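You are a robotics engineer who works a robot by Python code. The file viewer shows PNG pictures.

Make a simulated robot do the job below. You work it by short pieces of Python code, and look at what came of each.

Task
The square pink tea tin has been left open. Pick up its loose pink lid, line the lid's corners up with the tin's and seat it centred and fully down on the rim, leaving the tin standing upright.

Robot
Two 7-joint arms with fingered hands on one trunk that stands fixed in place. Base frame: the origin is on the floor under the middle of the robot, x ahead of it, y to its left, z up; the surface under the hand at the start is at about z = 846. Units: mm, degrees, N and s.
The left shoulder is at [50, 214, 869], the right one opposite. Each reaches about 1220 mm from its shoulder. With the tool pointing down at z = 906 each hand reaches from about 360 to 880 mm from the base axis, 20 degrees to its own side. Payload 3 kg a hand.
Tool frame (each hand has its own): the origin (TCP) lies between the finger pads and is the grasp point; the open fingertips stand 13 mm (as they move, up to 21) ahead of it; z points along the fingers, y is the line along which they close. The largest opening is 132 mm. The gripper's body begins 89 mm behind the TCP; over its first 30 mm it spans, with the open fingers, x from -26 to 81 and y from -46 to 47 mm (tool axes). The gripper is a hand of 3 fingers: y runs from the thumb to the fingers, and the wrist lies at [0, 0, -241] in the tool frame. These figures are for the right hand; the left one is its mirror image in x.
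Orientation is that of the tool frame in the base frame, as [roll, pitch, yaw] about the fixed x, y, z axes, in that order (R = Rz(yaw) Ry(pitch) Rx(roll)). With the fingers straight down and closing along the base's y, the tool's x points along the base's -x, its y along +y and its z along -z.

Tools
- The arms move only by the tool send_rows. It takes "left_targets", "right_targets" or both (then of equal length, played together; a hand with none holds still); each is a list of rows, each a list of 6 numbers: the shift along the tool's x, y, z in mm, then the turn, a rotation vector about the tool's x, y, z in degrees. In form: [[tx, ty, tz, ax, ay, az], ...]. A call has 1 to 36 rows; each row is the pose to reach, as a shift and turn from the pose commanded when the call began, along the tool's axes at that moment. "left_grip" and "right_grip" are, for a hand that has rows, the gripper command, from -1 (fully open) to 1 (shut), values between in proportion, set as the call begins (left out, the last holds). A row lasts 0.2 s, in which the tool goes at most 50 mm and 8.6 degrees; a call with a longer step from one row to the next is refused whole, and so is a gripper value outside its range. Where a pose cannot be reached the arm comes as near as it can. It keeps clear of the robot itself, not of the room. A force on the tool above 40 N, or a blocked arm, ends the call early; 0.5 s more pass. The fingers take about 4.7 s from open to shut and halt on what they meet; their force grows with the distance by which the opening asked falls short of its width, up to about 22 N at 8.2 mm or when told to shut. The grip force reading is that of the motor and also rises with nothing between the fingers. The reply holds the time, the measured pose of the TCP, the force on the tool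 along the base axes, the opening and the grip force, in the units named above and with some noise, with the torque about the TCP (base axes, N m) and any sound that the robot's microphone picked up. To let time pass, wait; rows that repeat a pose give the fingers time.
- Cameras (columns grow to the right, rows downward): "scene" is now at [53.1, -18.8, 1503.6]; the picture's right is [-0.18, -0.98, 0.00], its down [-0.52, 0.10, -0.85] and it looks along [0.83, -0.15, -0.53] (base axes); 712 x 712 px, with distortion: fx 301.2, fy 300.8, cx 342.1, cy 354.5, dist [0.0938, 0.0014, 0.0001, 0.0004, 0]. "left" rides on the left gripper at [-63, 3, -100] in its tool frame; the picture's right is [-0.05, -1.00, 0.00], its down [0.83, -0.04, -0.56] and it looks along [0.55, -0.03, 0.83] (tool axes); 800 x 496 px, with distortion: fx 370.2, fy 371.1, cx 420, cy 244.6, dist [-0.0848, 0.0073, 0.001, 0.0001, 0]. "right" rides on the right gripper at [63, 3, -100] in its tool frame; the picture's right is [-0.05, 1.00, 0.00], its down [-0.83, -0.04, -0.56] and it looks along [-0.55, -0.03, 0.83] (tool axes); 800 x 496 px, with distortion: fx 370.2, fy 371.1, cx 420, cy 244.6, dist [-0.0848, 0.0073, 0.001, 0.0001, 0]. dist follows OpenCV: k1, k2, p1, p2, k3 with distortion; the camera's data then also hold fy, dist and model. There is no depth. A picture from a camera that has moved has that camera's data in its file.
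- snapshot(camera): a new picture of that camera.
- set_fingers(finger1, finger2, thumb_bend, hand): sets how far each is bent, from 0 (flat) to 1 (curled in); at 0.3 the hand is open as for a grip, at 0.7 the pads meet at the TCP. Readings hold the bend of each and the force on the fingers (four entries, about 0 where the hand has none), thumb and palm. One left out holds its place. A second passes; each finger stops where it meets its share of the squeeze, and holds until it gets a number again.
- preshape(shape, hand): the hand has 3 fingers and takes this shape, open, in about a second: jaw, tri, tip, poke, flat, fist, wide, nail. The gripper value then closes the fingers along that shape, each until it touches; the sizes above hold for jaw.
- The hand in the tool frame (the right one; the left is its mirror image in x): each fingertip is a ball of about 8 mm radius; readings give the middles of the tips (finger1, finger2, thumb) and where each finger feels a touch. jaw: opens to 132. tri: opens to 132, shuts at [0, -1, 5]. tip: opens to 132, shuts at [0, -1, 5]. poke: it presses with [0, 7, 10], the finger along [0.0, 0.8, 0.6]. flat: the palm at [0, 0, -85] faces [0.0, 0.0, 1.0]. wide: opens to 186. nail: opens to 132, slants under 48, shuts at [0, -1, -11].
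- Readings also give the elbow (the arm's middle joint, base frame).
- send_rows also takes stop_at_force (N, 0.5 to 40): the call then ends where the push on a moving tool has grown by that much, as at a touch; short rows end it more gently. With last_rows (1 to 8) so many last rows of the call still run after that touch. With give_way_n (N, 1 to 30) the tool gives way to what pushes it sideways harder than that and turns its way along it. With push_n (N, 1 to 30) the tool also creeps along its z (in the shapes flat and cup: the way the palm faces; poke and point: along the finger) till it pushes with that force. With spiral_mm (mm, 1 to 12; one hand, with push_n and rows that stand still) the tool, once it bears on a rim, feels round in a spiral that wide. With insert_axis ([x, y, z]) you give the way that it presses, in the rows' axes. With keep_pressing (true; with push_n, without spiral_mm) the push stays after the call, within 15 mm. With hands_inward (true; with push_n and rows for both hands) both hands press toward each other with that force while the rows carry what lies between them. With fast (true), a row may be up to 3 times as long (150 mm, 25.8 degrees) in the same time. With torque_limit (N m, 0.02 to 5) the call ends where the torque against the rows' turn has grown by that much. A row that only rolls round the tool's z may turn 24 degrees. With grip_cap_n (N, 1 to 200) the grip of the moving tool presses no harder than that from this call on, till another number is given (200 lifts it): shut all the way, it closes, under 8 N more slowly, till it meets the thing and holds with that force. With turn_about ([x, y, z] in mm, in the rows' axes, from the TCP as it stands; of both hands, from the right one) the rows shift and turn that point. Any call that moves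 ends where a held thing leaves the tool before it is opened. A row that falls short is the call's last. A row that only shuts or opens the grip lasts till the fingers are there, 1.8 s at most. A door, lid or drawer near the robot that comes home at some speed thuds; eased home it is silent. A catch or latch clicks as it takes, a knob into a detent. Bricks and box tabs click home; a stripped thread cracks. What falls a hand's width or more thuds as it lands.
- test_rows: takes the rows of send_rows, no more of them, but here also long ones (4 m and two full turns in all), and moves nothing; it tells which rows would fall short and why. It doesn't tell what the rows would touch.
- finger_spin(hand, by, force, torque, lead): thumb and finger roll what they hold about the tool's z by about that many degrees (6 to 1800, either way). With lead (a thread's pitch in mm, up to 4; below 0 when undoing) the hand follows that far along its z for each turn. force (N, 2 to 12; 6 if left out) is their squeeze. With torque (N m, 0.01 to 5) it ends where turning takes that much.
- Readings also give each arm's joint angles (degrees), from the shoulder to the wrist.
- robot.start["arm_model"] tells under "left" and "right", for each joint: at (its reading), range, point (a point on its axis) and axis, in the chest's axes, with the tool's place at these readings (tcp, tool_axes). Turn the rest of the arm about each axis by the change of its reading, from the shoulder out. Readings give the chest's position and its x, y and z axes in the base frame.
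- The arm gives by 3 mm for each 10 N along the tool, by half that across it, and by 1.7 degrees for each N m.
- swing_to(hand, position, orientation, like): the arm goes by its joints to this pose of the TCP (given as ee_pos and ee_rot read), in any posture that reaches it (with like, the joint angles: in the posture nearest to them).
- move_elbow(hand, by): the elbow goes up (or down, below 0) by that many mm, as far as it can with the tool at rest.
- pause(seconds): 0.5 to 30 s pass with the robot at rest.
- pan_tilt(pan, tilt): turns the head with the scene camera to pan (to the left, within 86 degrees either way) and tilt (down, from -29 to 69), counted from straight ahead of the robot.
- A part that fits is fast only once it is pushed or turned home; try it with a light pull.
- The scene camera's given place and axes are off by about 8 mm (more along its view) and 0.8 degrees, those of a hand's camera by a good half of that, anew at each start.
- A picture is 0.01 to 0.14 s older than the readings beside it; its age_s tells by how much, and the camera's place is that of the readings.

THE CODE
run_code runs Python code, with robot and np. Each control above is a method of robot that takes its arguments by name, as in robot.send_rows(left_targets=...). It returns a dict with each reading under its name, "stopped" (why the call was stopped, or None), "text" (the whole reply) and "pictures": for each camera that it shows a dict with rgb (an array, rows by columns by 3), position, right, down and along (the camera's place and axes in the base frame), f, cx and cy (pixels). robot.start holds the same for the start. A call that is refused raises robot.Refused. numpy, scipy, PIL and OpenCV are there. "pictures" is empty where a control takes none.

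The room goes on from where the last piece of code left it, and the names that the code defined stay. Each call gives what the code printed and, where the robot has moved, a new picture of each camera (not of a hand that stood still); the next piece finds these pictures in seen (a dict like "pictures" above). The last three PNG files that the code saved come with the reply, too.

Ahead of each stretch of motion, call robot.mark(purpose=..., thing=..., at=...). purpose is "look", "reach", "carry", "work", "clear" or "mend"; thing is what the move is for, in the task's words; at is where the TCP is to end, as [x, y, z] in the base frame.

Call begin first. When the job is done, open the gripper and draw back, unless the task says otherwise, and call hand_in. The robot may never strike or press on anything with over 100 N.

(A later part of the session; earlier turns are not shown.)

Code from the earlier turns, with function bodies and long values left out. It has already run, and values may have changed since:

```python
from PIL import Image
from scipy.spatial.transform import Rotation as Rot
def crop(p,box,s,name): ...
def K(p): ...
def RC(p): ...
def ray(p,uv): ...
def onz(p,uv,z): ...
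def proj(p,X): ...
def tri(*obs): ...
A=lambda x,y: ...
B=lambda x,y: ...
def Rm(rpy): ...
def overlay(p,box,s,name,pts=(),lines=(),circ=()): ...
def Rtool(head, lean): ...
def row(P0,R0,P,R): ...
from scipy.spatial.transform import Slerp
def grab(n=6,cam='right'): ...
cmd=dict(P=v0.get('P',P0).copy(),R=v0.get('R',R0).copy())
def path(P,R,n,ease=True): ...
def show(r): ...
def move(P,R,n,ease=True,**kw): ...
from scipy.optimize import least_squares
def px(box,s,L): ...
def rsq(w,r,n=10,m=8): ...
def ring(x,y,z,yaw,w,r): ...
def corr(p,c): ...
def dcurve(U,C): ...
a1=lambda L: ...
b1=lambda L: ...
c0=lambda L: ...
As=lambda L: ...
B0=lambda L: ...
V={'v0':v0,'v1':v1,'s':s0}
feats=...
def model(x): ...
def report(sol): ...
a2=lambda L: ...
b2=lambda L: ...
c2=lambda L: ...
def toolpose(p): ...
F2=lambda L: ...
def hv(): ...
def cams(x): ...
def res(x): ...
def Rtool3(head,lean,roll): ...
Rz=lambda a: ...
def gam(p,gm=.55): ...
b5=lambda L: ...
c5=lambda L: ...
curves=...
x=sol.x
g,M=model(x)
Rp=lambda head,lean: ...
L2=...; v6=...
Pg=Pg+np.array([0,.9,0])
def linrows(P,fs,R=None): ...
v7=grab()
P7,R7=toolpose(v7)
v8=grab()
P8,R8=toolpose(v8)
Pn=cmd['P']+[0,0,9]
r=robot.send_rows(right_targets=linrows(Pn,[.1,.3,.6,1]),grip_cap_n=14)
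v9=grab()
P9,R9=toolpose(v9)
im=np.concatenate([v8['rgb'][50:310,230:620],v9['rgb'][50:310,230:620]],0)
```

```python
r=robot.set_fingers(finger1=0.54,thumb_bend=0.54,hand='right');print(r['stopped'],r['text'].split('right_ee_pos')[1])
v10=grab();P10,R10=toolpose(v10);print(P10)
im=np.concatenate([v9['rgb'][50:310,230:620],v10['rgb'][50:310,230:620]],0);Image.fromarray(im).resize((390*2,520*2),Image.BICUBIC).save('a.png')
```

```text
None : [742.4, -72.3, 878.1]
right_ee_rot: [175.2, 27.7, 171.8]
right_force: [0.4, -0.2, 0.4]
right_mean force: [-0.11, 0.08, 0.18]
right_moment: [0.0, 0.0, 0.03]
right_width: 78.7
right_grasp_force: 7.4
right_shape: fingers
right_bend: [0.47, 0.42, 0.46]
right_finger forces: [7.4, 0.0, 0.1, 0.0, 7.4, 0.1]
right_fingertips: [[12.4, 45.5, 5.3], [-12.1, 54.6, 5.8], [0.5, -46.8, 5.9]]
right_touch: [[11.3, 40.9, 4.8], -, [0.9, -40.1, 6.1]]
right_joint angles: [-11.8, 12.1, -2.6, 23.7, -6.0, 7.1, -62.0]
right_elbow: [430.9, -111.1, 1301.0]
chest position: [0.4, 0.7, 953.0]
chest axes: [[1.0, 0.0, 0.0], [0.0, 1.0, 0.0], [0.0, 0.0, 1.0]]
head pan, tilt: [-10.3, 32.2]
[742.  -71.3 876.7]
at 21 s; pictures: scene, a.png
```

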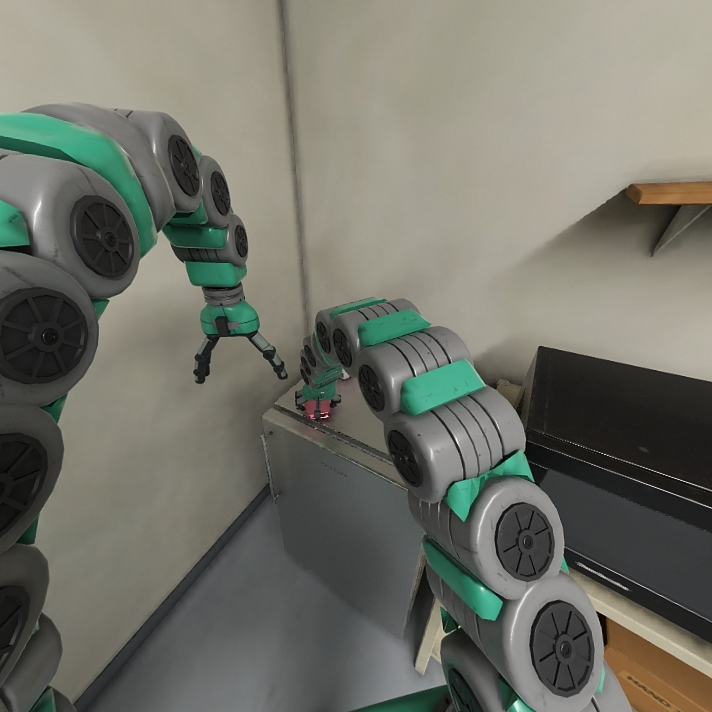

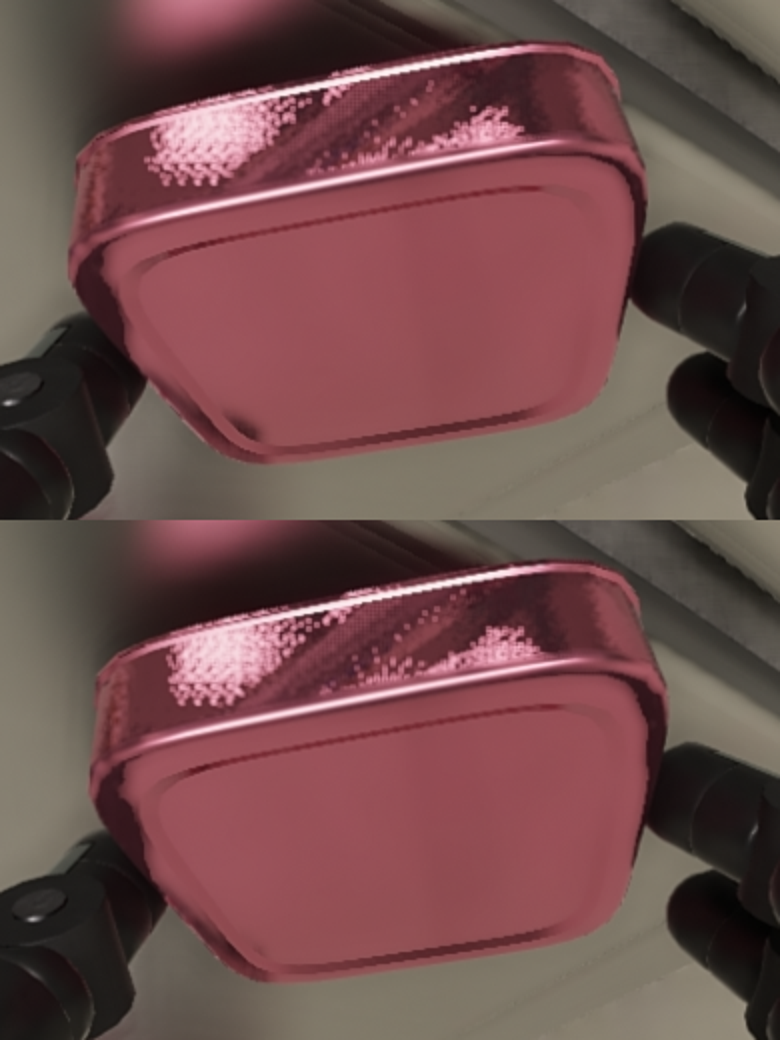

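```python
Rt=Rz(g['tyaw'])@cmd['R']
B_=[cmd['P'],cmd['P']+[10,-8,125],np.array([785,-105,1028.]),np.array([913,-187,1004.])]
n=16;sl=Slerp([0,1],Rot.from_matrix([cmd['R'],Rt]));rows=[]
for i in range(1,n+1):
    t=i/n;t=.2*t+.8*(3*t*t-2*t**3)
    P=(1-t)**3*B_[0]+3*t*(1-t)**2*B_[1]+3*t*t*(1-t)*B_[2]+t**3*B_[3]
    rows.append([float(a) for a in row(cmd['P'],cmd['R'],P,sl(min(1,3*t*t-2*t**3)).as_matrix())])
    if np.hypot(P[0]-g['tx'],P[1]-g['ty'])<125: assert P[2]>1000
t=robot.test_rows(right_targets=rows)['text'];print(t)
if t.startswith('every'):
    r=robot.send_rows(right_targets=rows);show(r);cmd['P']=B_[3].copy();cmd['R']=Rt
    v11=grab();s11=grab(cam='scene');P11,R11=toolpose(v11);print(P11)
    overlay(corr(v11,x[:6]),(230,0,620,300),3,'a.png',lines=[M['rim']])
```

```text
every row is in reach
right fingertips at the last pose, as now bent (base frame): [[887.0, -149.0, 998.0], [903.0, -133.0, 1010.0], [934.0, -230.0, 995.0]]
stopped None t 24.3
  ee_pos [915.4, -188.6, 1002.8]
  ee_rot [174.9, 27.6, -159.0]
  force [0.0, 0.2, -0.8]
  moment [0.01, 0.0, -0.02]
  width 78.6
  grasp_force 8.2
  finger forces [7.6, 0.1, 0.1, 0.0, 7.6, 0.0]
  fingertips [[12.4, 45.5, 5.3], [-12.1, 54.6, 5.8], [0.5, -46.8, 5.9]]
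  joint angles [-18.4, 24.2, 14.7, -2.1, 10.4, 30.9, -121.1]
[ 914.  -186.5 1004.5]
at 24 s; pictures: scene, right, a.png
```

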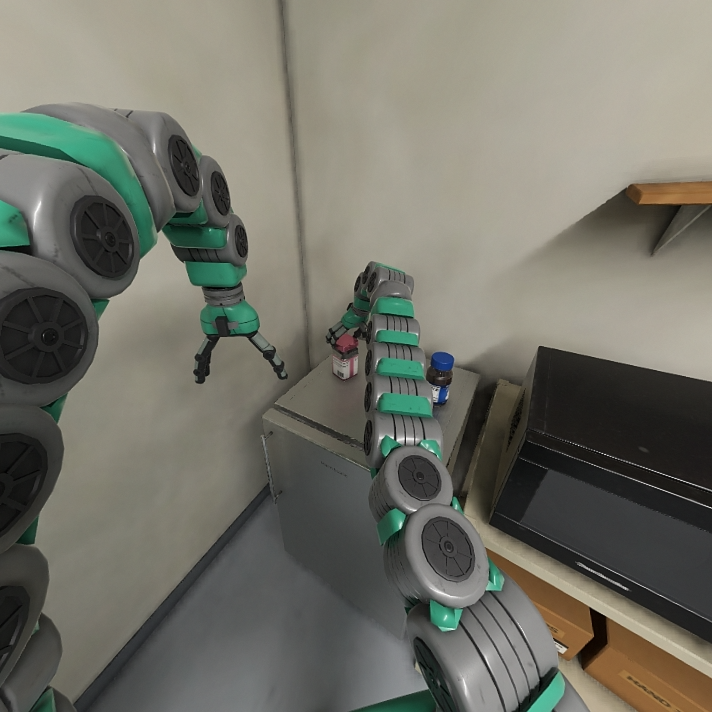

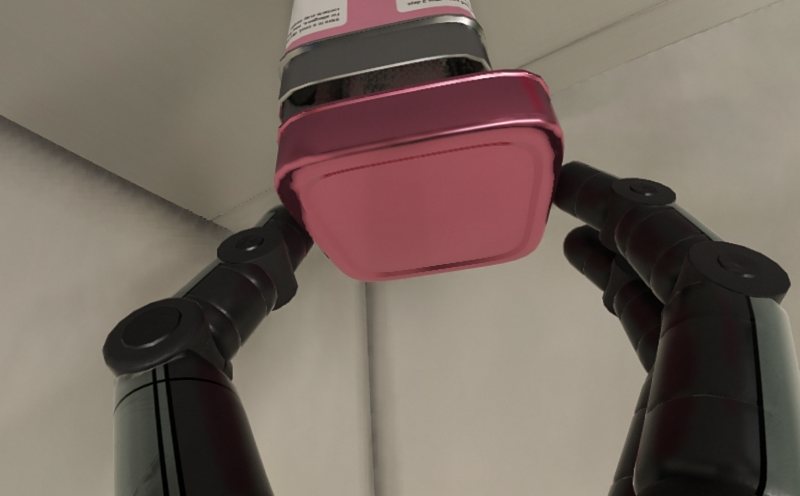

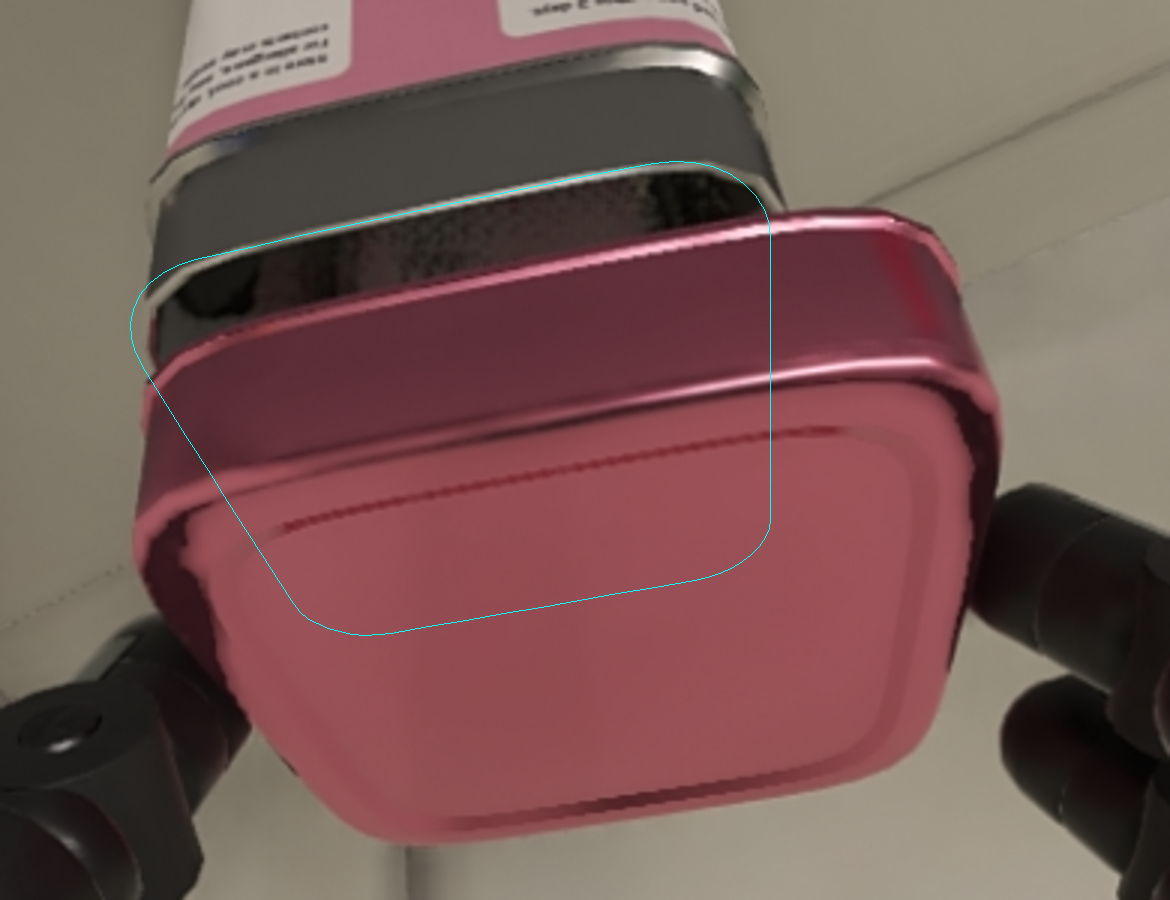

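```python
crop(gam(v11,.8),(268,0,508,140),6,'a.png');crop(gam(v11,.8),(265,55,575,290),4,'b.png');crop(gam(v6,.8),(230,280,380,475),6,'c.png')
```

```text
at 24 s; pictures: a.png, b.png, c.png
```

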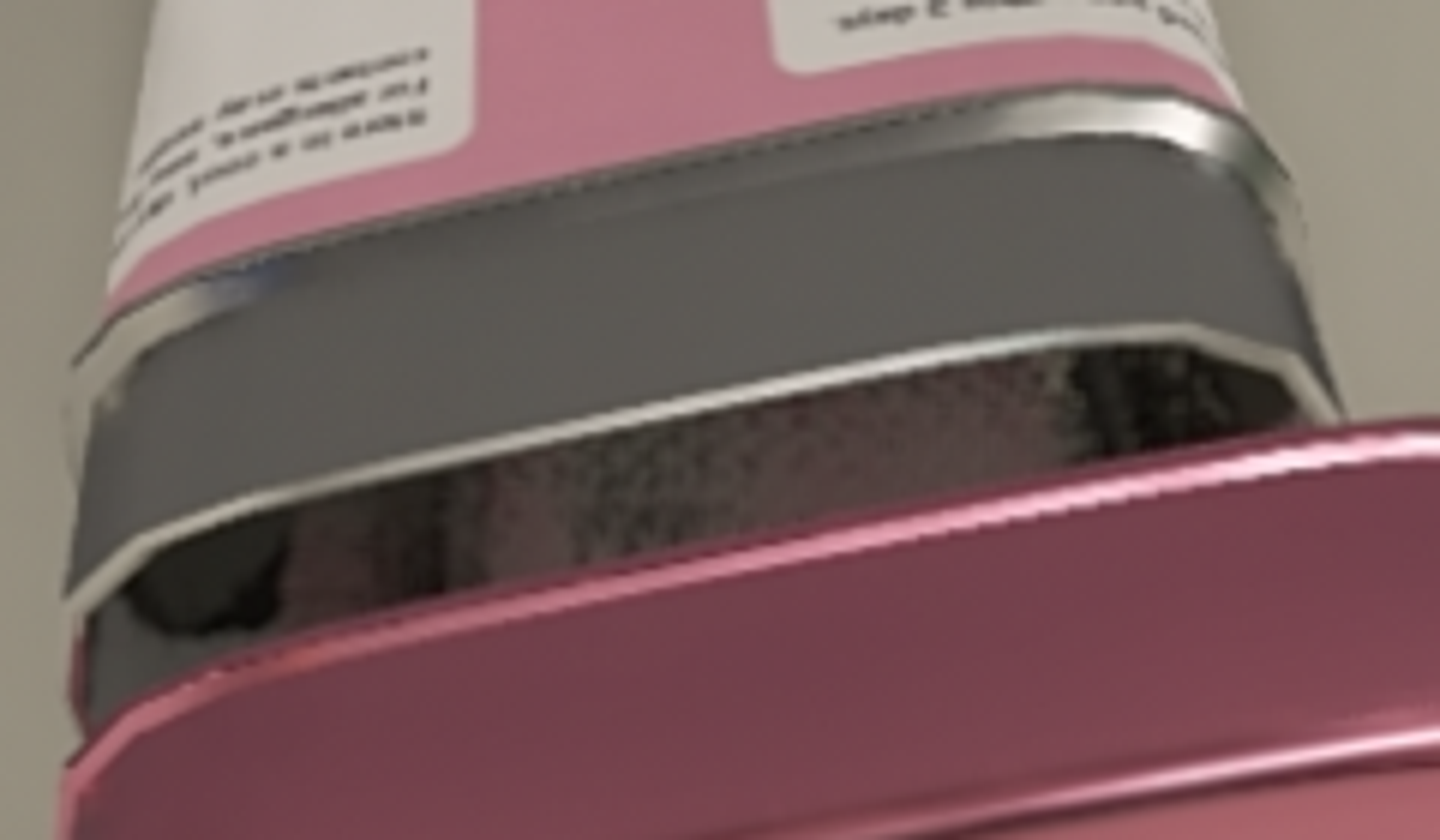

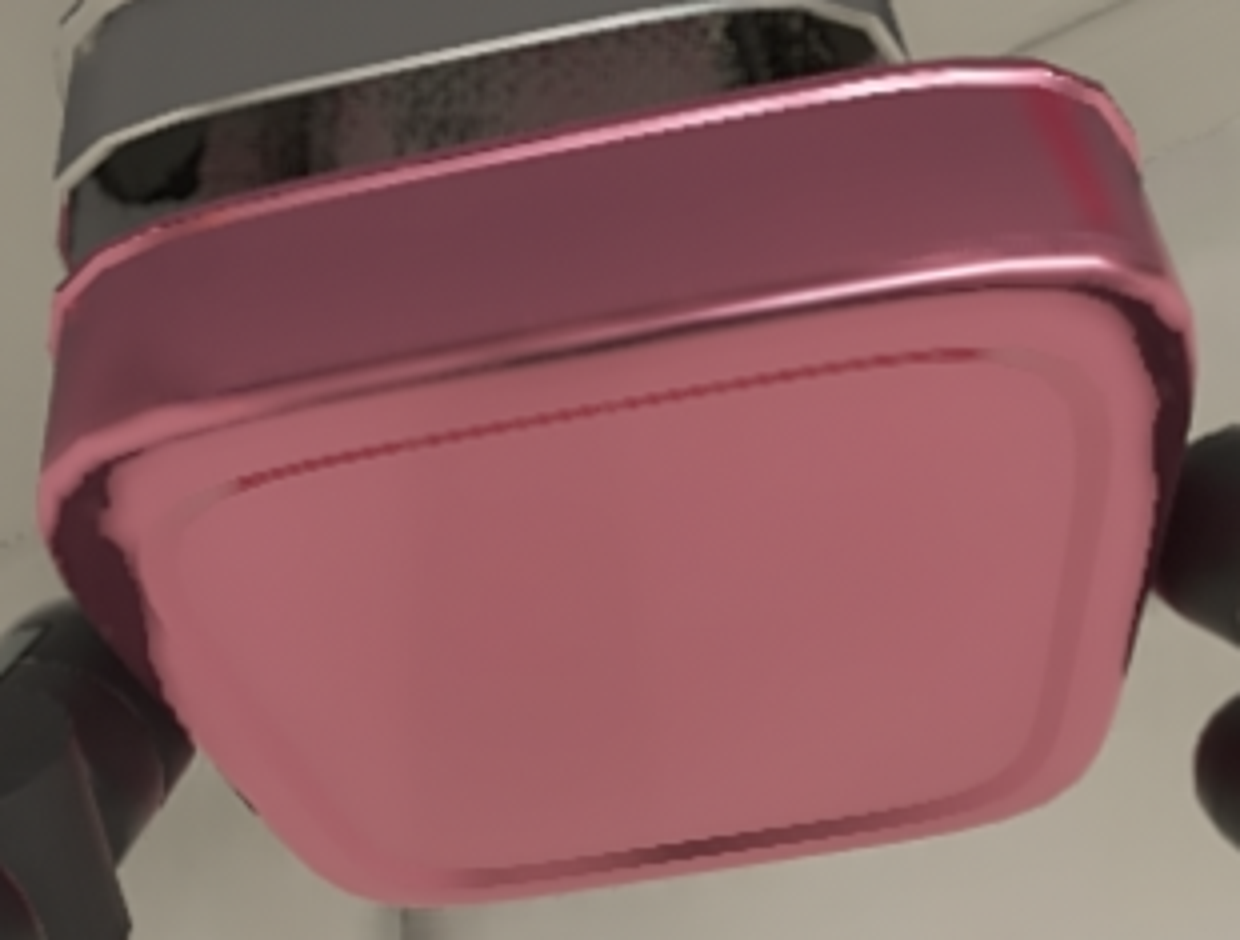

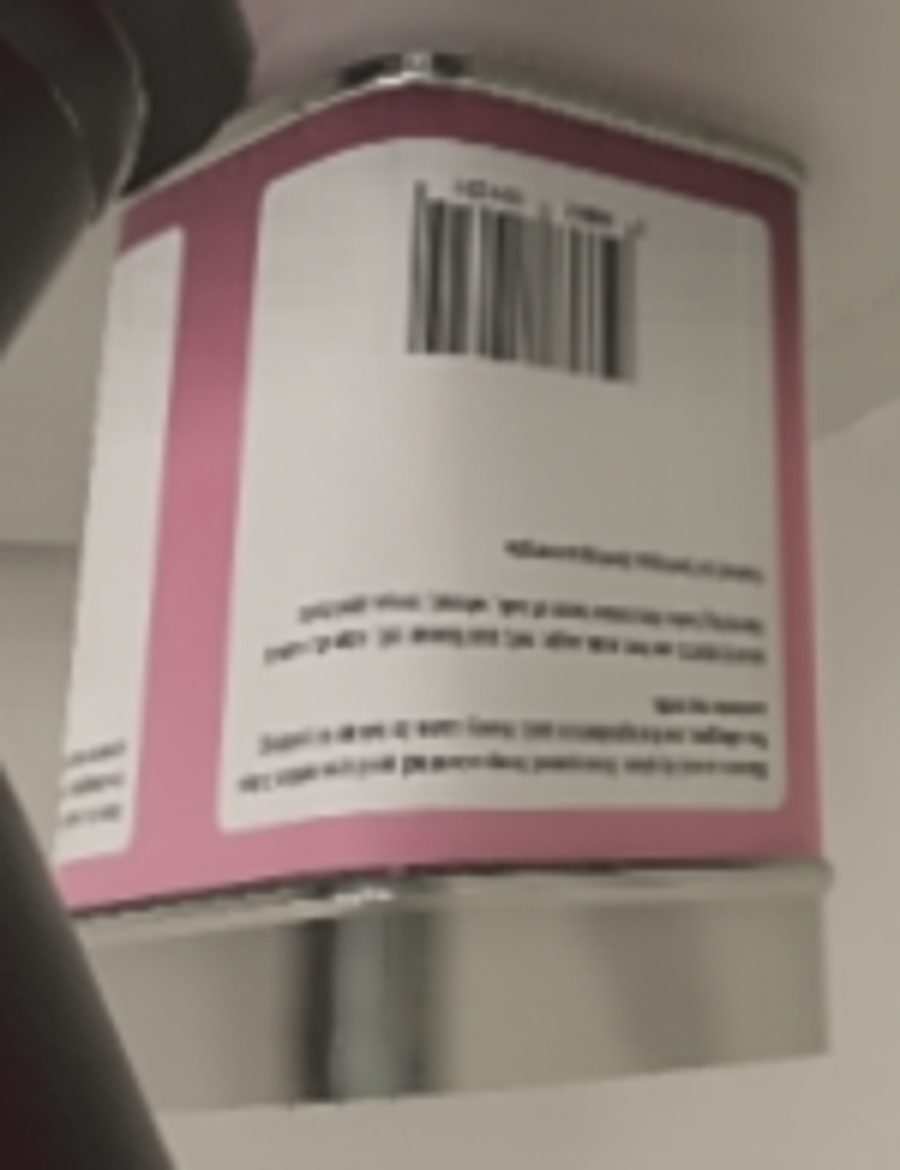

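```python
V['v6']=v6;V['v11']=v11
a11=lambda L:px((268,0),6,L);b11=lambda L:px((265,55),4,L);c6=lambda L:px((230,280),6,L)
curves+=[('v11','rim',a11([(70,722),(63,660),(67,600),(100,570),(140,536),(250,494),(450,442),(700,388),(950,338),(1080,324),(1185,323),(1245,338),(1300,357),(1335,403)])),
('v6','rim',c6([(170,1112),(330,1101),(500,1087),(700,1066),(828,1052)])),
('v6','tbot',c6([(345,70),(420,50),(480,58),(640,98),(770,138)]))]
for i,u in enumerate([(185,225),(262,184),(216,833),(133,850),(634,382),(408,354),(264,660),(238,787)]): feats[i]['v6']=c6([u])[0]
feats[2]['v11']=a11([(777,79)])[0];feats[3]['v11']=a11([(474,146)])[0];feats[7]['v11']=a11([(834,25)])[0]
sol=least_squares(res,np.r_[x,np.zeros(12)]);x=sol.x;report(sol);C=cams(x);g,M=model(x);print(x[25:].reshape(-1,6).round(2).tolist())
Ut=b11([(38,505),(50,560),(130,665),(195,745),(260,820),(330,882),(400,906),(480,902),(650,877),(850,845),(1000,817),(1075,785),(1105,740),(1128,672),(1160,550),(1185,440),(1197,360),(1180,295),(1100,255),(950,270),(750,300),(550,336),(350,375),(180,405),(80,445)])
Ub=b11([(48,340),(57,287),(110,243),(200,208),(400,163),(600,121),(800,83),(950,59),(1040,62),(1105,88),(1136,135)])
LM={'ltop':ring(0,0,g['lh'],0,g['lw']-1,g['lr']-.5),'lbot':ring(0,0,.5,0,g['lw']+1,g['lr']+.5)}
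def lidpose(q): return np.array(q[:3]),Rm(q[3:6])
def fitlid(c,Ut,Ub,q0):
    def f(q):
        P,R=lidpose(q);return np.r_[dcurve(Ut,proj(c,LM['ltop']@R.T+P)),dcurve(Ub,proj(c,LM['lbot']@R.T+P))]
    return least_squares(f,q0)
s_=fitlid(C['v11'],Ut,Ub,[910,-188,987,0,0,29.5]);ql=s_.x;print(ql.round(2).tolist(),s_.fun)
print('offset in tin frame',Rz(g['tyaw']).T@(ql[:3]-[g['tx'],g['ty'],g['tz']]))
Pl,Rl=lidpose(ql)
overlay(C['v11'],(230,0,620,300),3,'a.png',lines=[M['rim']]+[L@Rl.T+Pl for L in LM.values()])
overlay(corr(s11,x[6:12]),(315,315,375,390),12,'b.png',lines=[M['rim'],M['tbot']]+[L@Rl.T+Pl for L in LM.values()])
# same lid outline as it stood level on the fridge (v8), for the tilt bias
c8=corr(v8,x[:6]);Rc=RC(C['v11']);Rl8=RC(c8)@Rc.T@Rl;print('tilt if seen in v8',Rot.from_matrix(Rl8).as_euler('xyz',degrees=True).round(2).tolist(), RC(c8)@Rc.T@(Pl-C['v11']['position'])+c8['position'])
```

```text
rms 0.7940269394044622 hand [-2.42, 0.85, 0.13, 0.11, 0.14, -0.11] [0.52, 0.5, 0.73, 0.08, 0.11, 0.09] scene [  6.1  -0.9 -23.   -0.6  -0.    0.2]
{'tx': (919.5, 0.8), 'ty': (-191.9, 0.7), 'tz': (964.5, 0.7), 'tyaw': (29.6, 0.3), 'tw': (71.7, 0.3), 'tr': (13.0, 0.4), 'z0': (851.1, 0.8), 'lx': (735.3, 0.6), 'ly': (-73.6, 0.7), 'lyaw': (48.6, 0.2), 'lw': (75.8, 0.3), 'lr': (13.6, 0.3), 'lh': (17.7, 0.2)}
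[[-0.17, -0.08, 0.11, -0.02, -0.01, -0.03], [0.26, -0.02, -0.3, 0.01, 0.07, 0.0], [-0.04, -0.07, -0.0, -0.06, -0.05, 0.01], [0.71, 0.5, -0.55, -0.01, 0.07, -0.06], [-0.14, -0.05, 1.08, 0.04, -0.01, 0.01], [-0.19, -0.16, 0.01, 0.05, -0.03, 0.07]]
[910.47, -187.09, 985.51, 0.56, -0.13, 30.0] [ 1.2 -0.2  0.6  1.   0.7 -1.5 -0.3 -0.6 -0.5 -0.9 -1.3 -0.1 -0.1  1.1
  1.2  0.5 -0.8  1.4  1.4 -0.2  1.   1.2  0.9  1.8  1.4  1.4  1.  -2.4
 -2.4 -1.8 -1.3 -1.3 -1.9 -1.4  0.5  0.6]
offset in tin frame [-5.5  8.6 21. ]
tilt if seen in v8 [0.11, -0.34, 0.7] [740.2 -70.6 850.9]
at 24 s; pictures: a.png, b.png
```

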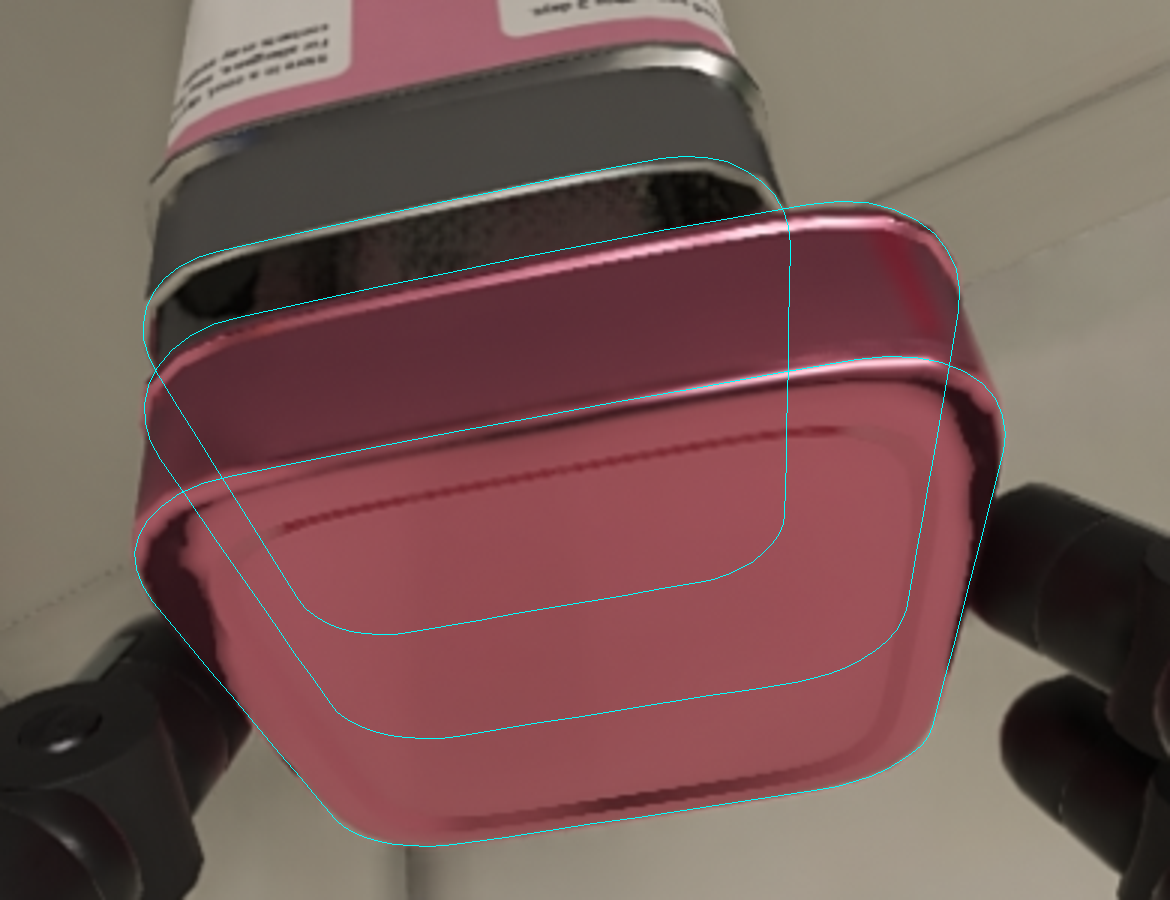

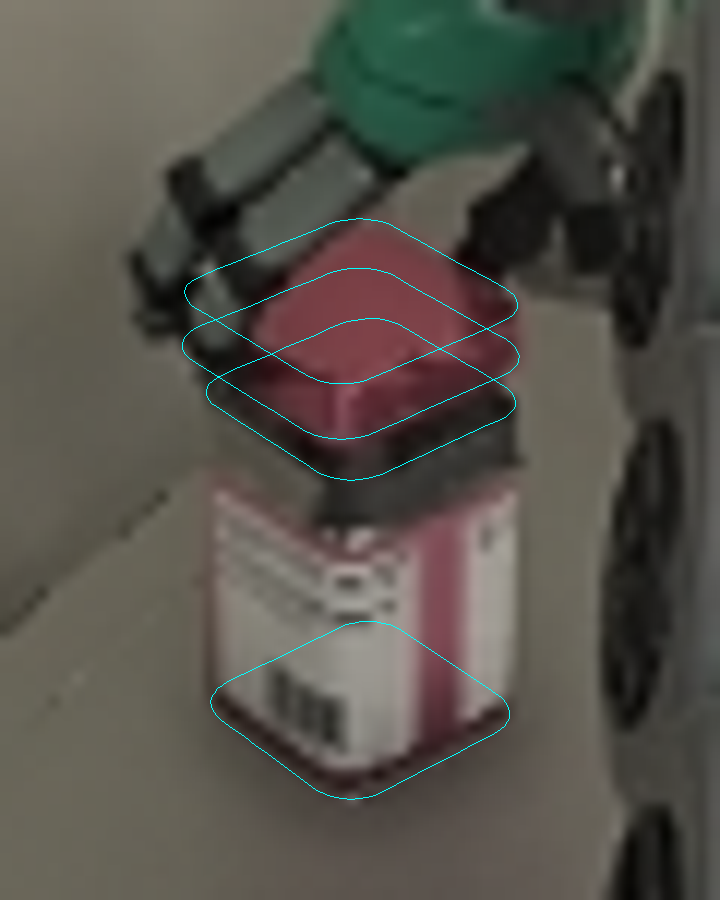

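```python
dR=Rz(g['tyaw'])@Rm([0.1,-0.3,0])@Rl.T
Pn=np.array([g['tx'],g['ty'],g['tz']+3.5])+dR@(P11-Pl)+(cmd['P']-P11)
r=move(Pn,dR@cmd['R'],5)
v12=grab();P12,R12=toolpose(v12);print(P12,Pn)
c12=corr(v12,x[:6]+x[-6:]);Rl12=RC(c12)@Rc.T@Rl;Pl12=RC(c12)@Rc.T@(Pl-C['v11']['position'])+c12['position']
print(Rz(g['tyaw']).T@(Pl12-[g['tx'],g['ty'],g['tz']]),Rot.from_matrix(Rl12).as_euler('xyz',degrees=True))
overlay(c12,(230,0,620,300),3,'a.png',lines=[M['rim']]+[L@Rl12.T+Pl12 for L in LM.values()])
crop(gam(v12,.8),(270,0,570,160),5,'b.png')
```

```text
stopped None t 25.6
  ee_pos [921.5, -193.3, 986.3]
  ee_rot [175.1, 28.1, -159.5]
  force [-0.3, 0.0, -0.7]
  moment [0.03, 0.0, -0.02]
  width 78.6
  grasp_force 7.7
  finger forces [7.6, 0.0, 0.0, 0.0, 7.5, 0.0]
  fingertips [[12.4, 45.5, 5.3], [-12.1, 54.6, 5.8], [0.5, -46.8, 5.9]]
  joint angles [-18.6, 24.6, 15.0, -1.8, 10.7, 30.0, -121.7]
[ 920.7 -192.2  986.5] [ 921.9 -191.7  986.5]
[-2.3  0.3  2.9] [ 0.3 -0.5 29.4]
at 26 s; pictures: scene, right, a.png, b.png
```

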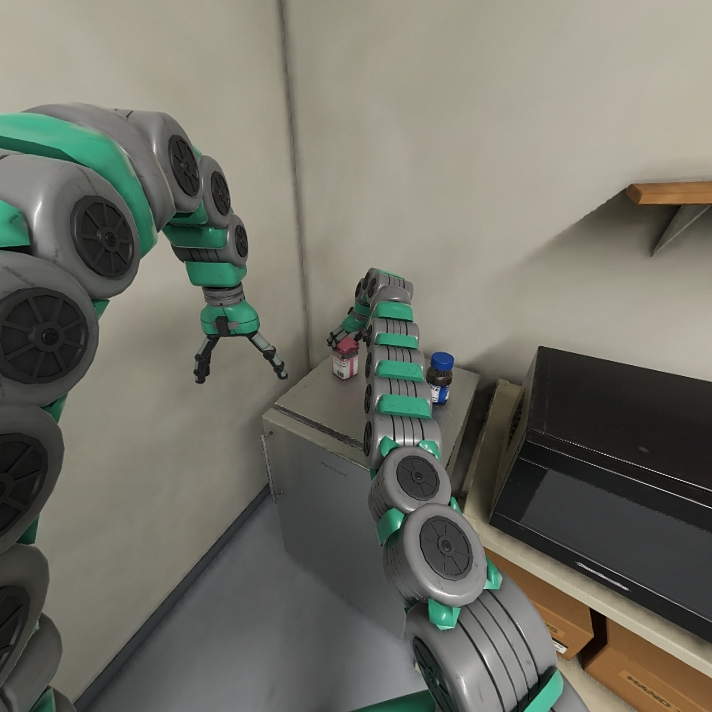

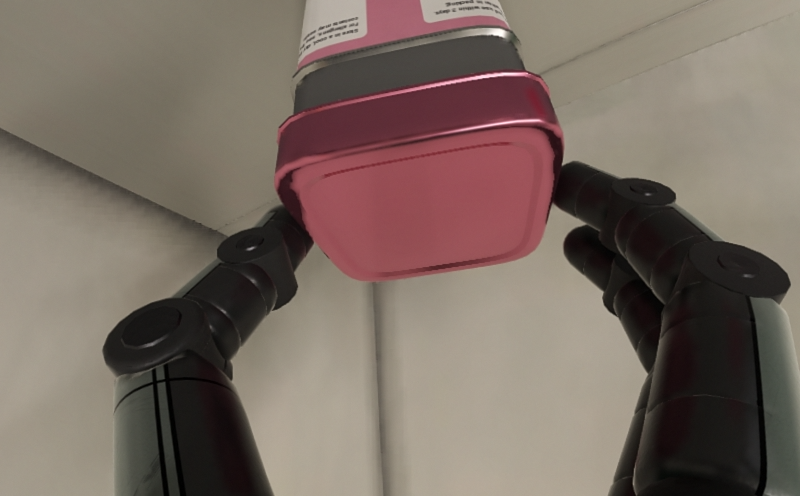

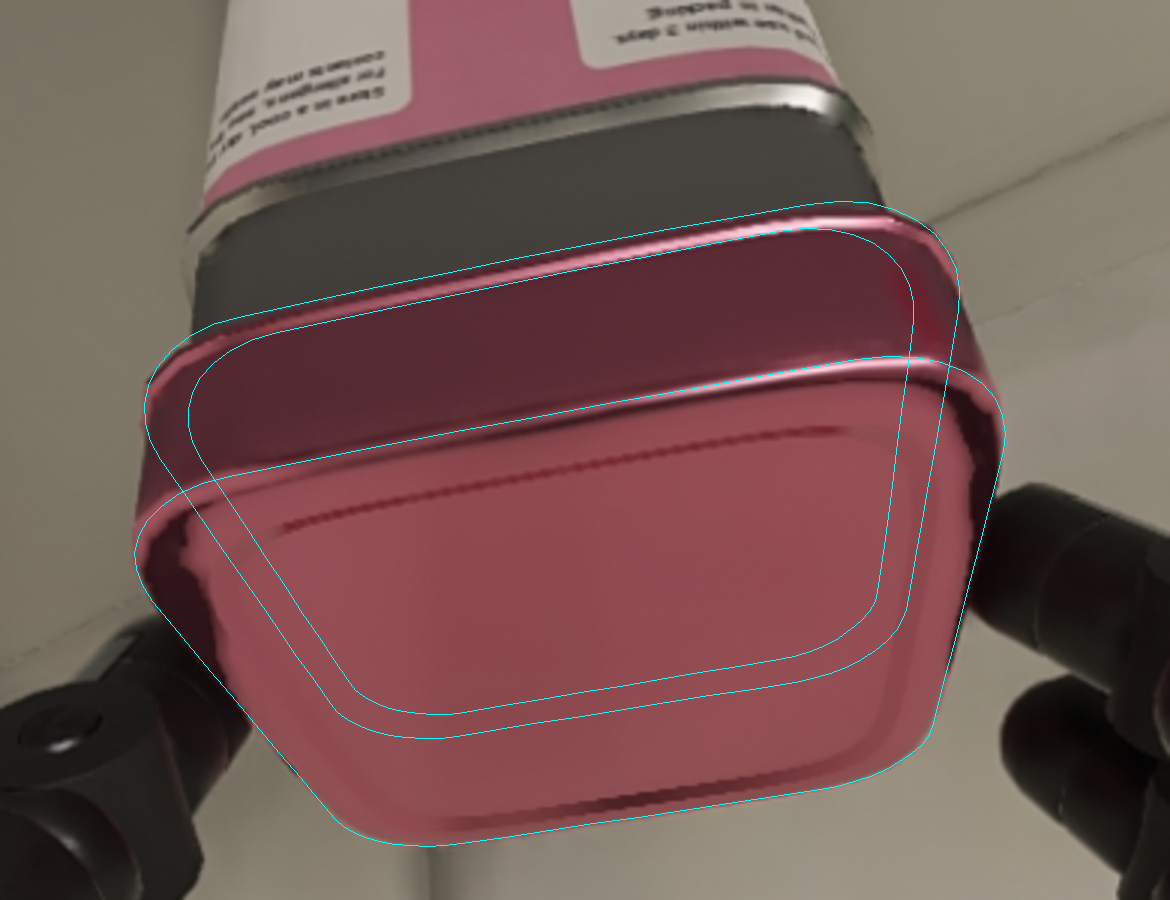

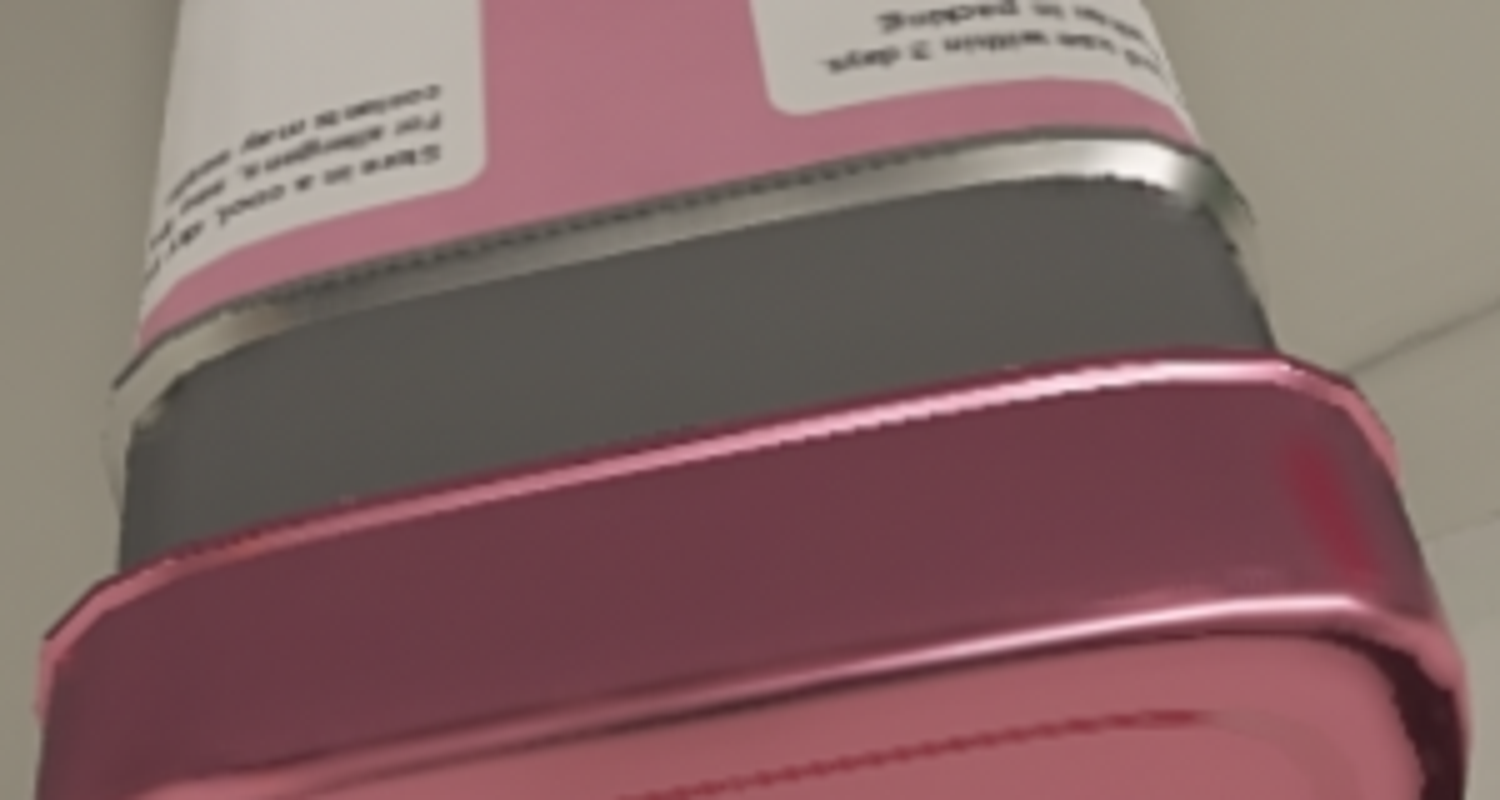

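```python
from scipy.ndimage import map_coordinates,gaussian_filter
rr_=rsq(g['tw'],g['tr'],40,90);rr_=rr_[rr_[:,0]<-g['tw']/2+7]
Tc=np.array([g['tx'],g['ty'],g['tz']])
def align(ca,cb,zs):
    X=np.concatenate([rr_+[0,0,z] for z in zs])@Rz(g['tyaw']).T+Tc
    ua=proj(ca,X);ub=proj(cb,X);k=(ua[:,1]>2)&(ub[:,1]>4);X=X[k];ua=ua[k];q=np.zeros(8)
    for sg in(2.5,1.2,.7):
        Ia=gaussian_filter(ca['rgbf'][...,1],sg);Ib=gaussian_filter(cb['rgbf'][...,1],sg*1.1);a=map_coordinates(Ia,ua[:,::-1].T,order=1)
        def f(q):
            u=proj(corr(cb,q[:6]),X);return np.r_[(map_coordinates(Ib,u[:,::-1].T,order=1)*(1+q[6])+q[7]-a)/30,q[3:6]/.1]
        s=least_squares(f,q,diff_step=None,x_scale=[1,1,1,.2,.2,.2,.1,10]);q=s.x
    print('align',q.round(2).tolist(),np.sqrt(np.mean(s.fun**2))*30,len(X));return corr(cb,q[:6])
c12b=align(C['v11'],c12,np.arange(-40,-17,.4))
def lidin(c):
    Rl_=RC(c)@Rc.T@Rl;Pl_=RC(c)@Rc.T@(Pl-C['v11']['position'])+c['position']
    return Rz(g['tyaw']).T@(Pl_-Tc),Rot.from_matrix(Rz(g['tyaw']).T@Rl_).as_euler('xyz',degrees=True)
print(lidin(c12b))
b12=lambda L:px((270,0),5,L)
Ubead=b12([(112,388),(160,343),(240,303),(400,258),(600,213),(800,170),(950,141),(1070,127),(1150,130),(1215,155),(1252,208)])
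Ubead11=a11([(72,362),(120,317),(220,266),(400,219),(600,172),(850,118),(1000,92),(1100,83),(1180,90),(1245,115),(1285,170)])
Ubead5=c5([(20,755),(200,765),(380,780),(480,812),(600,897),(720,1020)])
s_=least_squares(lambda q:np.concatenate([dcurve(U,proj(c,ring(g['tx'],g['ty'],g['tz']+q[0],g['tyaw'],q[1],q[2]))) for U,c in[(Ubead,c12b),(Ubead11,C['v11']),(Ubead5,C['v5'])]]),[-18,74,14]);print(s_.x,s_.fun);bead=s_.x
```

```text
align [0.11, 0.15, -0.04, -0.51, 0.06, 0.13, 0.06, -4.35] 11.021537762585243 7136
(array([-1.5,  0.4,  4. ]), array([ 0.4, -1. , -0.3]))
[-21.3  72.5  10.6] [ 1.1 -2.2 -1.4  0.1  0.1  0.2 -0.1 -2.  -1.8  1.1  3.   1.1 -1.9 -0.8
 -0.1  0.3  0.4 -0.3 -1.8 -1.8  0.6  1.7  1.5  1.3  0.8  1.2  3.9  2.5]
at 26 s; pictures: none, as the robot has not moved
```

```python
def align(ca,cb,zs,rs=.01):
    X=np.concatenate([rr_+[0,0,z] for z in zs])@Rz(g['tyaw']).T+Tc
    ua=proj(ca,X);ub=proj(cb,X);k=(ua[:,1]>2)&(ub[:,1]>4);X=X[k];ua=ua[k];q=np.zeros(8)
    for sg in(2.5,1.2,.7):
        Ia=gaussian_filter(ca['rgbf'][...,1].astype(float),sg);Ib=gaussian_filter(cb['rgbf'][...,1].astype(float),sg*1.1);a=map_coordinates(Ia,ua[:,::-1].T,order=1)
        def f(q):
            u=proj(corr(cb,q[:6]),X);return np.r_[(map_coordinates(Ib,u[:,::-1].T,order=1)*(1+q[6])+q[7]-a)/30,q[3:6]/rs]
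        s=least_squares(f,q,x_scale=[1,1,1,.2,.2,.2,.1,10]);q=s.x
    print('align',q.round(2).tolist(),np.sqrt(np.mean(s.fun**2))*30,len(X));return corr(cb,q[:6])
for rs in(.01,.05):
    c12b=align(C['v11'],c12,np.arange(-40,-17,.4),rs);print(lidin(c12b))
```

```text
align [0.39, 1.46, 0.04, -0.0, -0.01, 0.0, 0.06, -5.11] 10.629519214765134 7136
(array([-1.5,  0.4,  4.2]), array([ 0.3, -0.5, -0.2]))
align [0.53, 1.38, 0.01, -0.04, -0.07, 0.01, 0.06, -5.1] 10.602020057077981 7136
(array([-1.5,  0.4,  4.3]), array([ 0.3, -0.5, -0.3]))
at 26 s; pictures: none, as the robot has not moved
```

```python
Rtin=Rz(g['tyaw'])
def drows(D): return [[float(a) for a in cmd['R'].T@(Rtin@np.array(d,float))]+[0.,0.,0.] for d in D]
D=[[1.0,-.25,-.7],[1.6,-.4,-1.5]]+[[1.6,-.4,-z] for z in(2.5,3.5,4.5,5.5,6.5,8,10,12,14,16,17.5,19,20,21,22)]
robot.mark(purpose='carry',thing='pink lid',at=(cmd['P']+Rtin@np.array([1.6,-.4,-21])).round(1).tolist())
r=robot.send_rows(right_targets=drows(D),stop_at_force=4);print(r['stopped'],r['text'].split('right_ee_pos')[1])
v13=grab();s13=grab(cam='scene');P13,R13=toolpose(v13);print(P13)
c13=align(c12b,corr(v13,x[:6]+x[-6:]),np.arange(-45,-22,.4));print(lidin(c13))
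im=np.concatenate([v12['rgb'][0:300,230:620],v13['rgb'][0:300,230:620]],1);Image.fromarray(im).resize((780*2,300*2),Image.BICUBIC).save('a.png')
crop(s13,(315,320,375,390),12,'b.png')
```

```text
stopped in row 17 (right hand): the force on the tool changed by as much as was asked; the commanded pose now lies on the row's line, as far along as the tool got : [924.7, -193.2, 967.8]
right_ee_rot: [175.2, 28.0, -159.4]
right_force: [0.0, 0.8, 1.5]
right_moment: [-0.02, -0.03, 0.01]
right_width: 78.6
right_grasp_force: 7.7
right_shape: fingers
right_bend: [0.47, 0.42, 0.46]
right_finger forces: [7.7, 0.1, 0.1, 0.0, 7.7, 0.0]
right_fingertips: [[12.4, 45.5, 5.3], [-12.1, 54.6, 5.8], [0.5, -46.8, 5.9]]
right_touch: [[11.3, 40.5, 5.1], -, [1.0, -39.3, 5.6]]
right_joint angles: [-20.2, 24.7, 16.1, -1.4, 10.7, 29.2, -122.8]
right_elbow: [560.1, -222.9, 1188.9]
right joints allow a turn about the tool's z of: [290.0, -50.0]
chest position: [0.4, 0.7, 953.0]
chest axes: [[1.0, 0.0, 0.0], [0.0, 1.0, 0.0], [0.0, 0.0, 1.0]]
head pan, tilt: [-10.3, 32.2]
stopped in row 17 (right hand): the force on the tool changed by as much as was asked; the commanded pose now lies on the row's line, as far along as the tool got
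[ 923.9 -191.2  969.3]
align [0.52, 0.28, -1.17, -0.0, -0.0, 0.0, -0.03, 5.39] 4.202515567003931 7196
(array([  0.2,   0.2, -13.5]), array([ 0.3, -0.6, -0.3]))
at 29 s; pictures: scene, right, a.png, b.png
```

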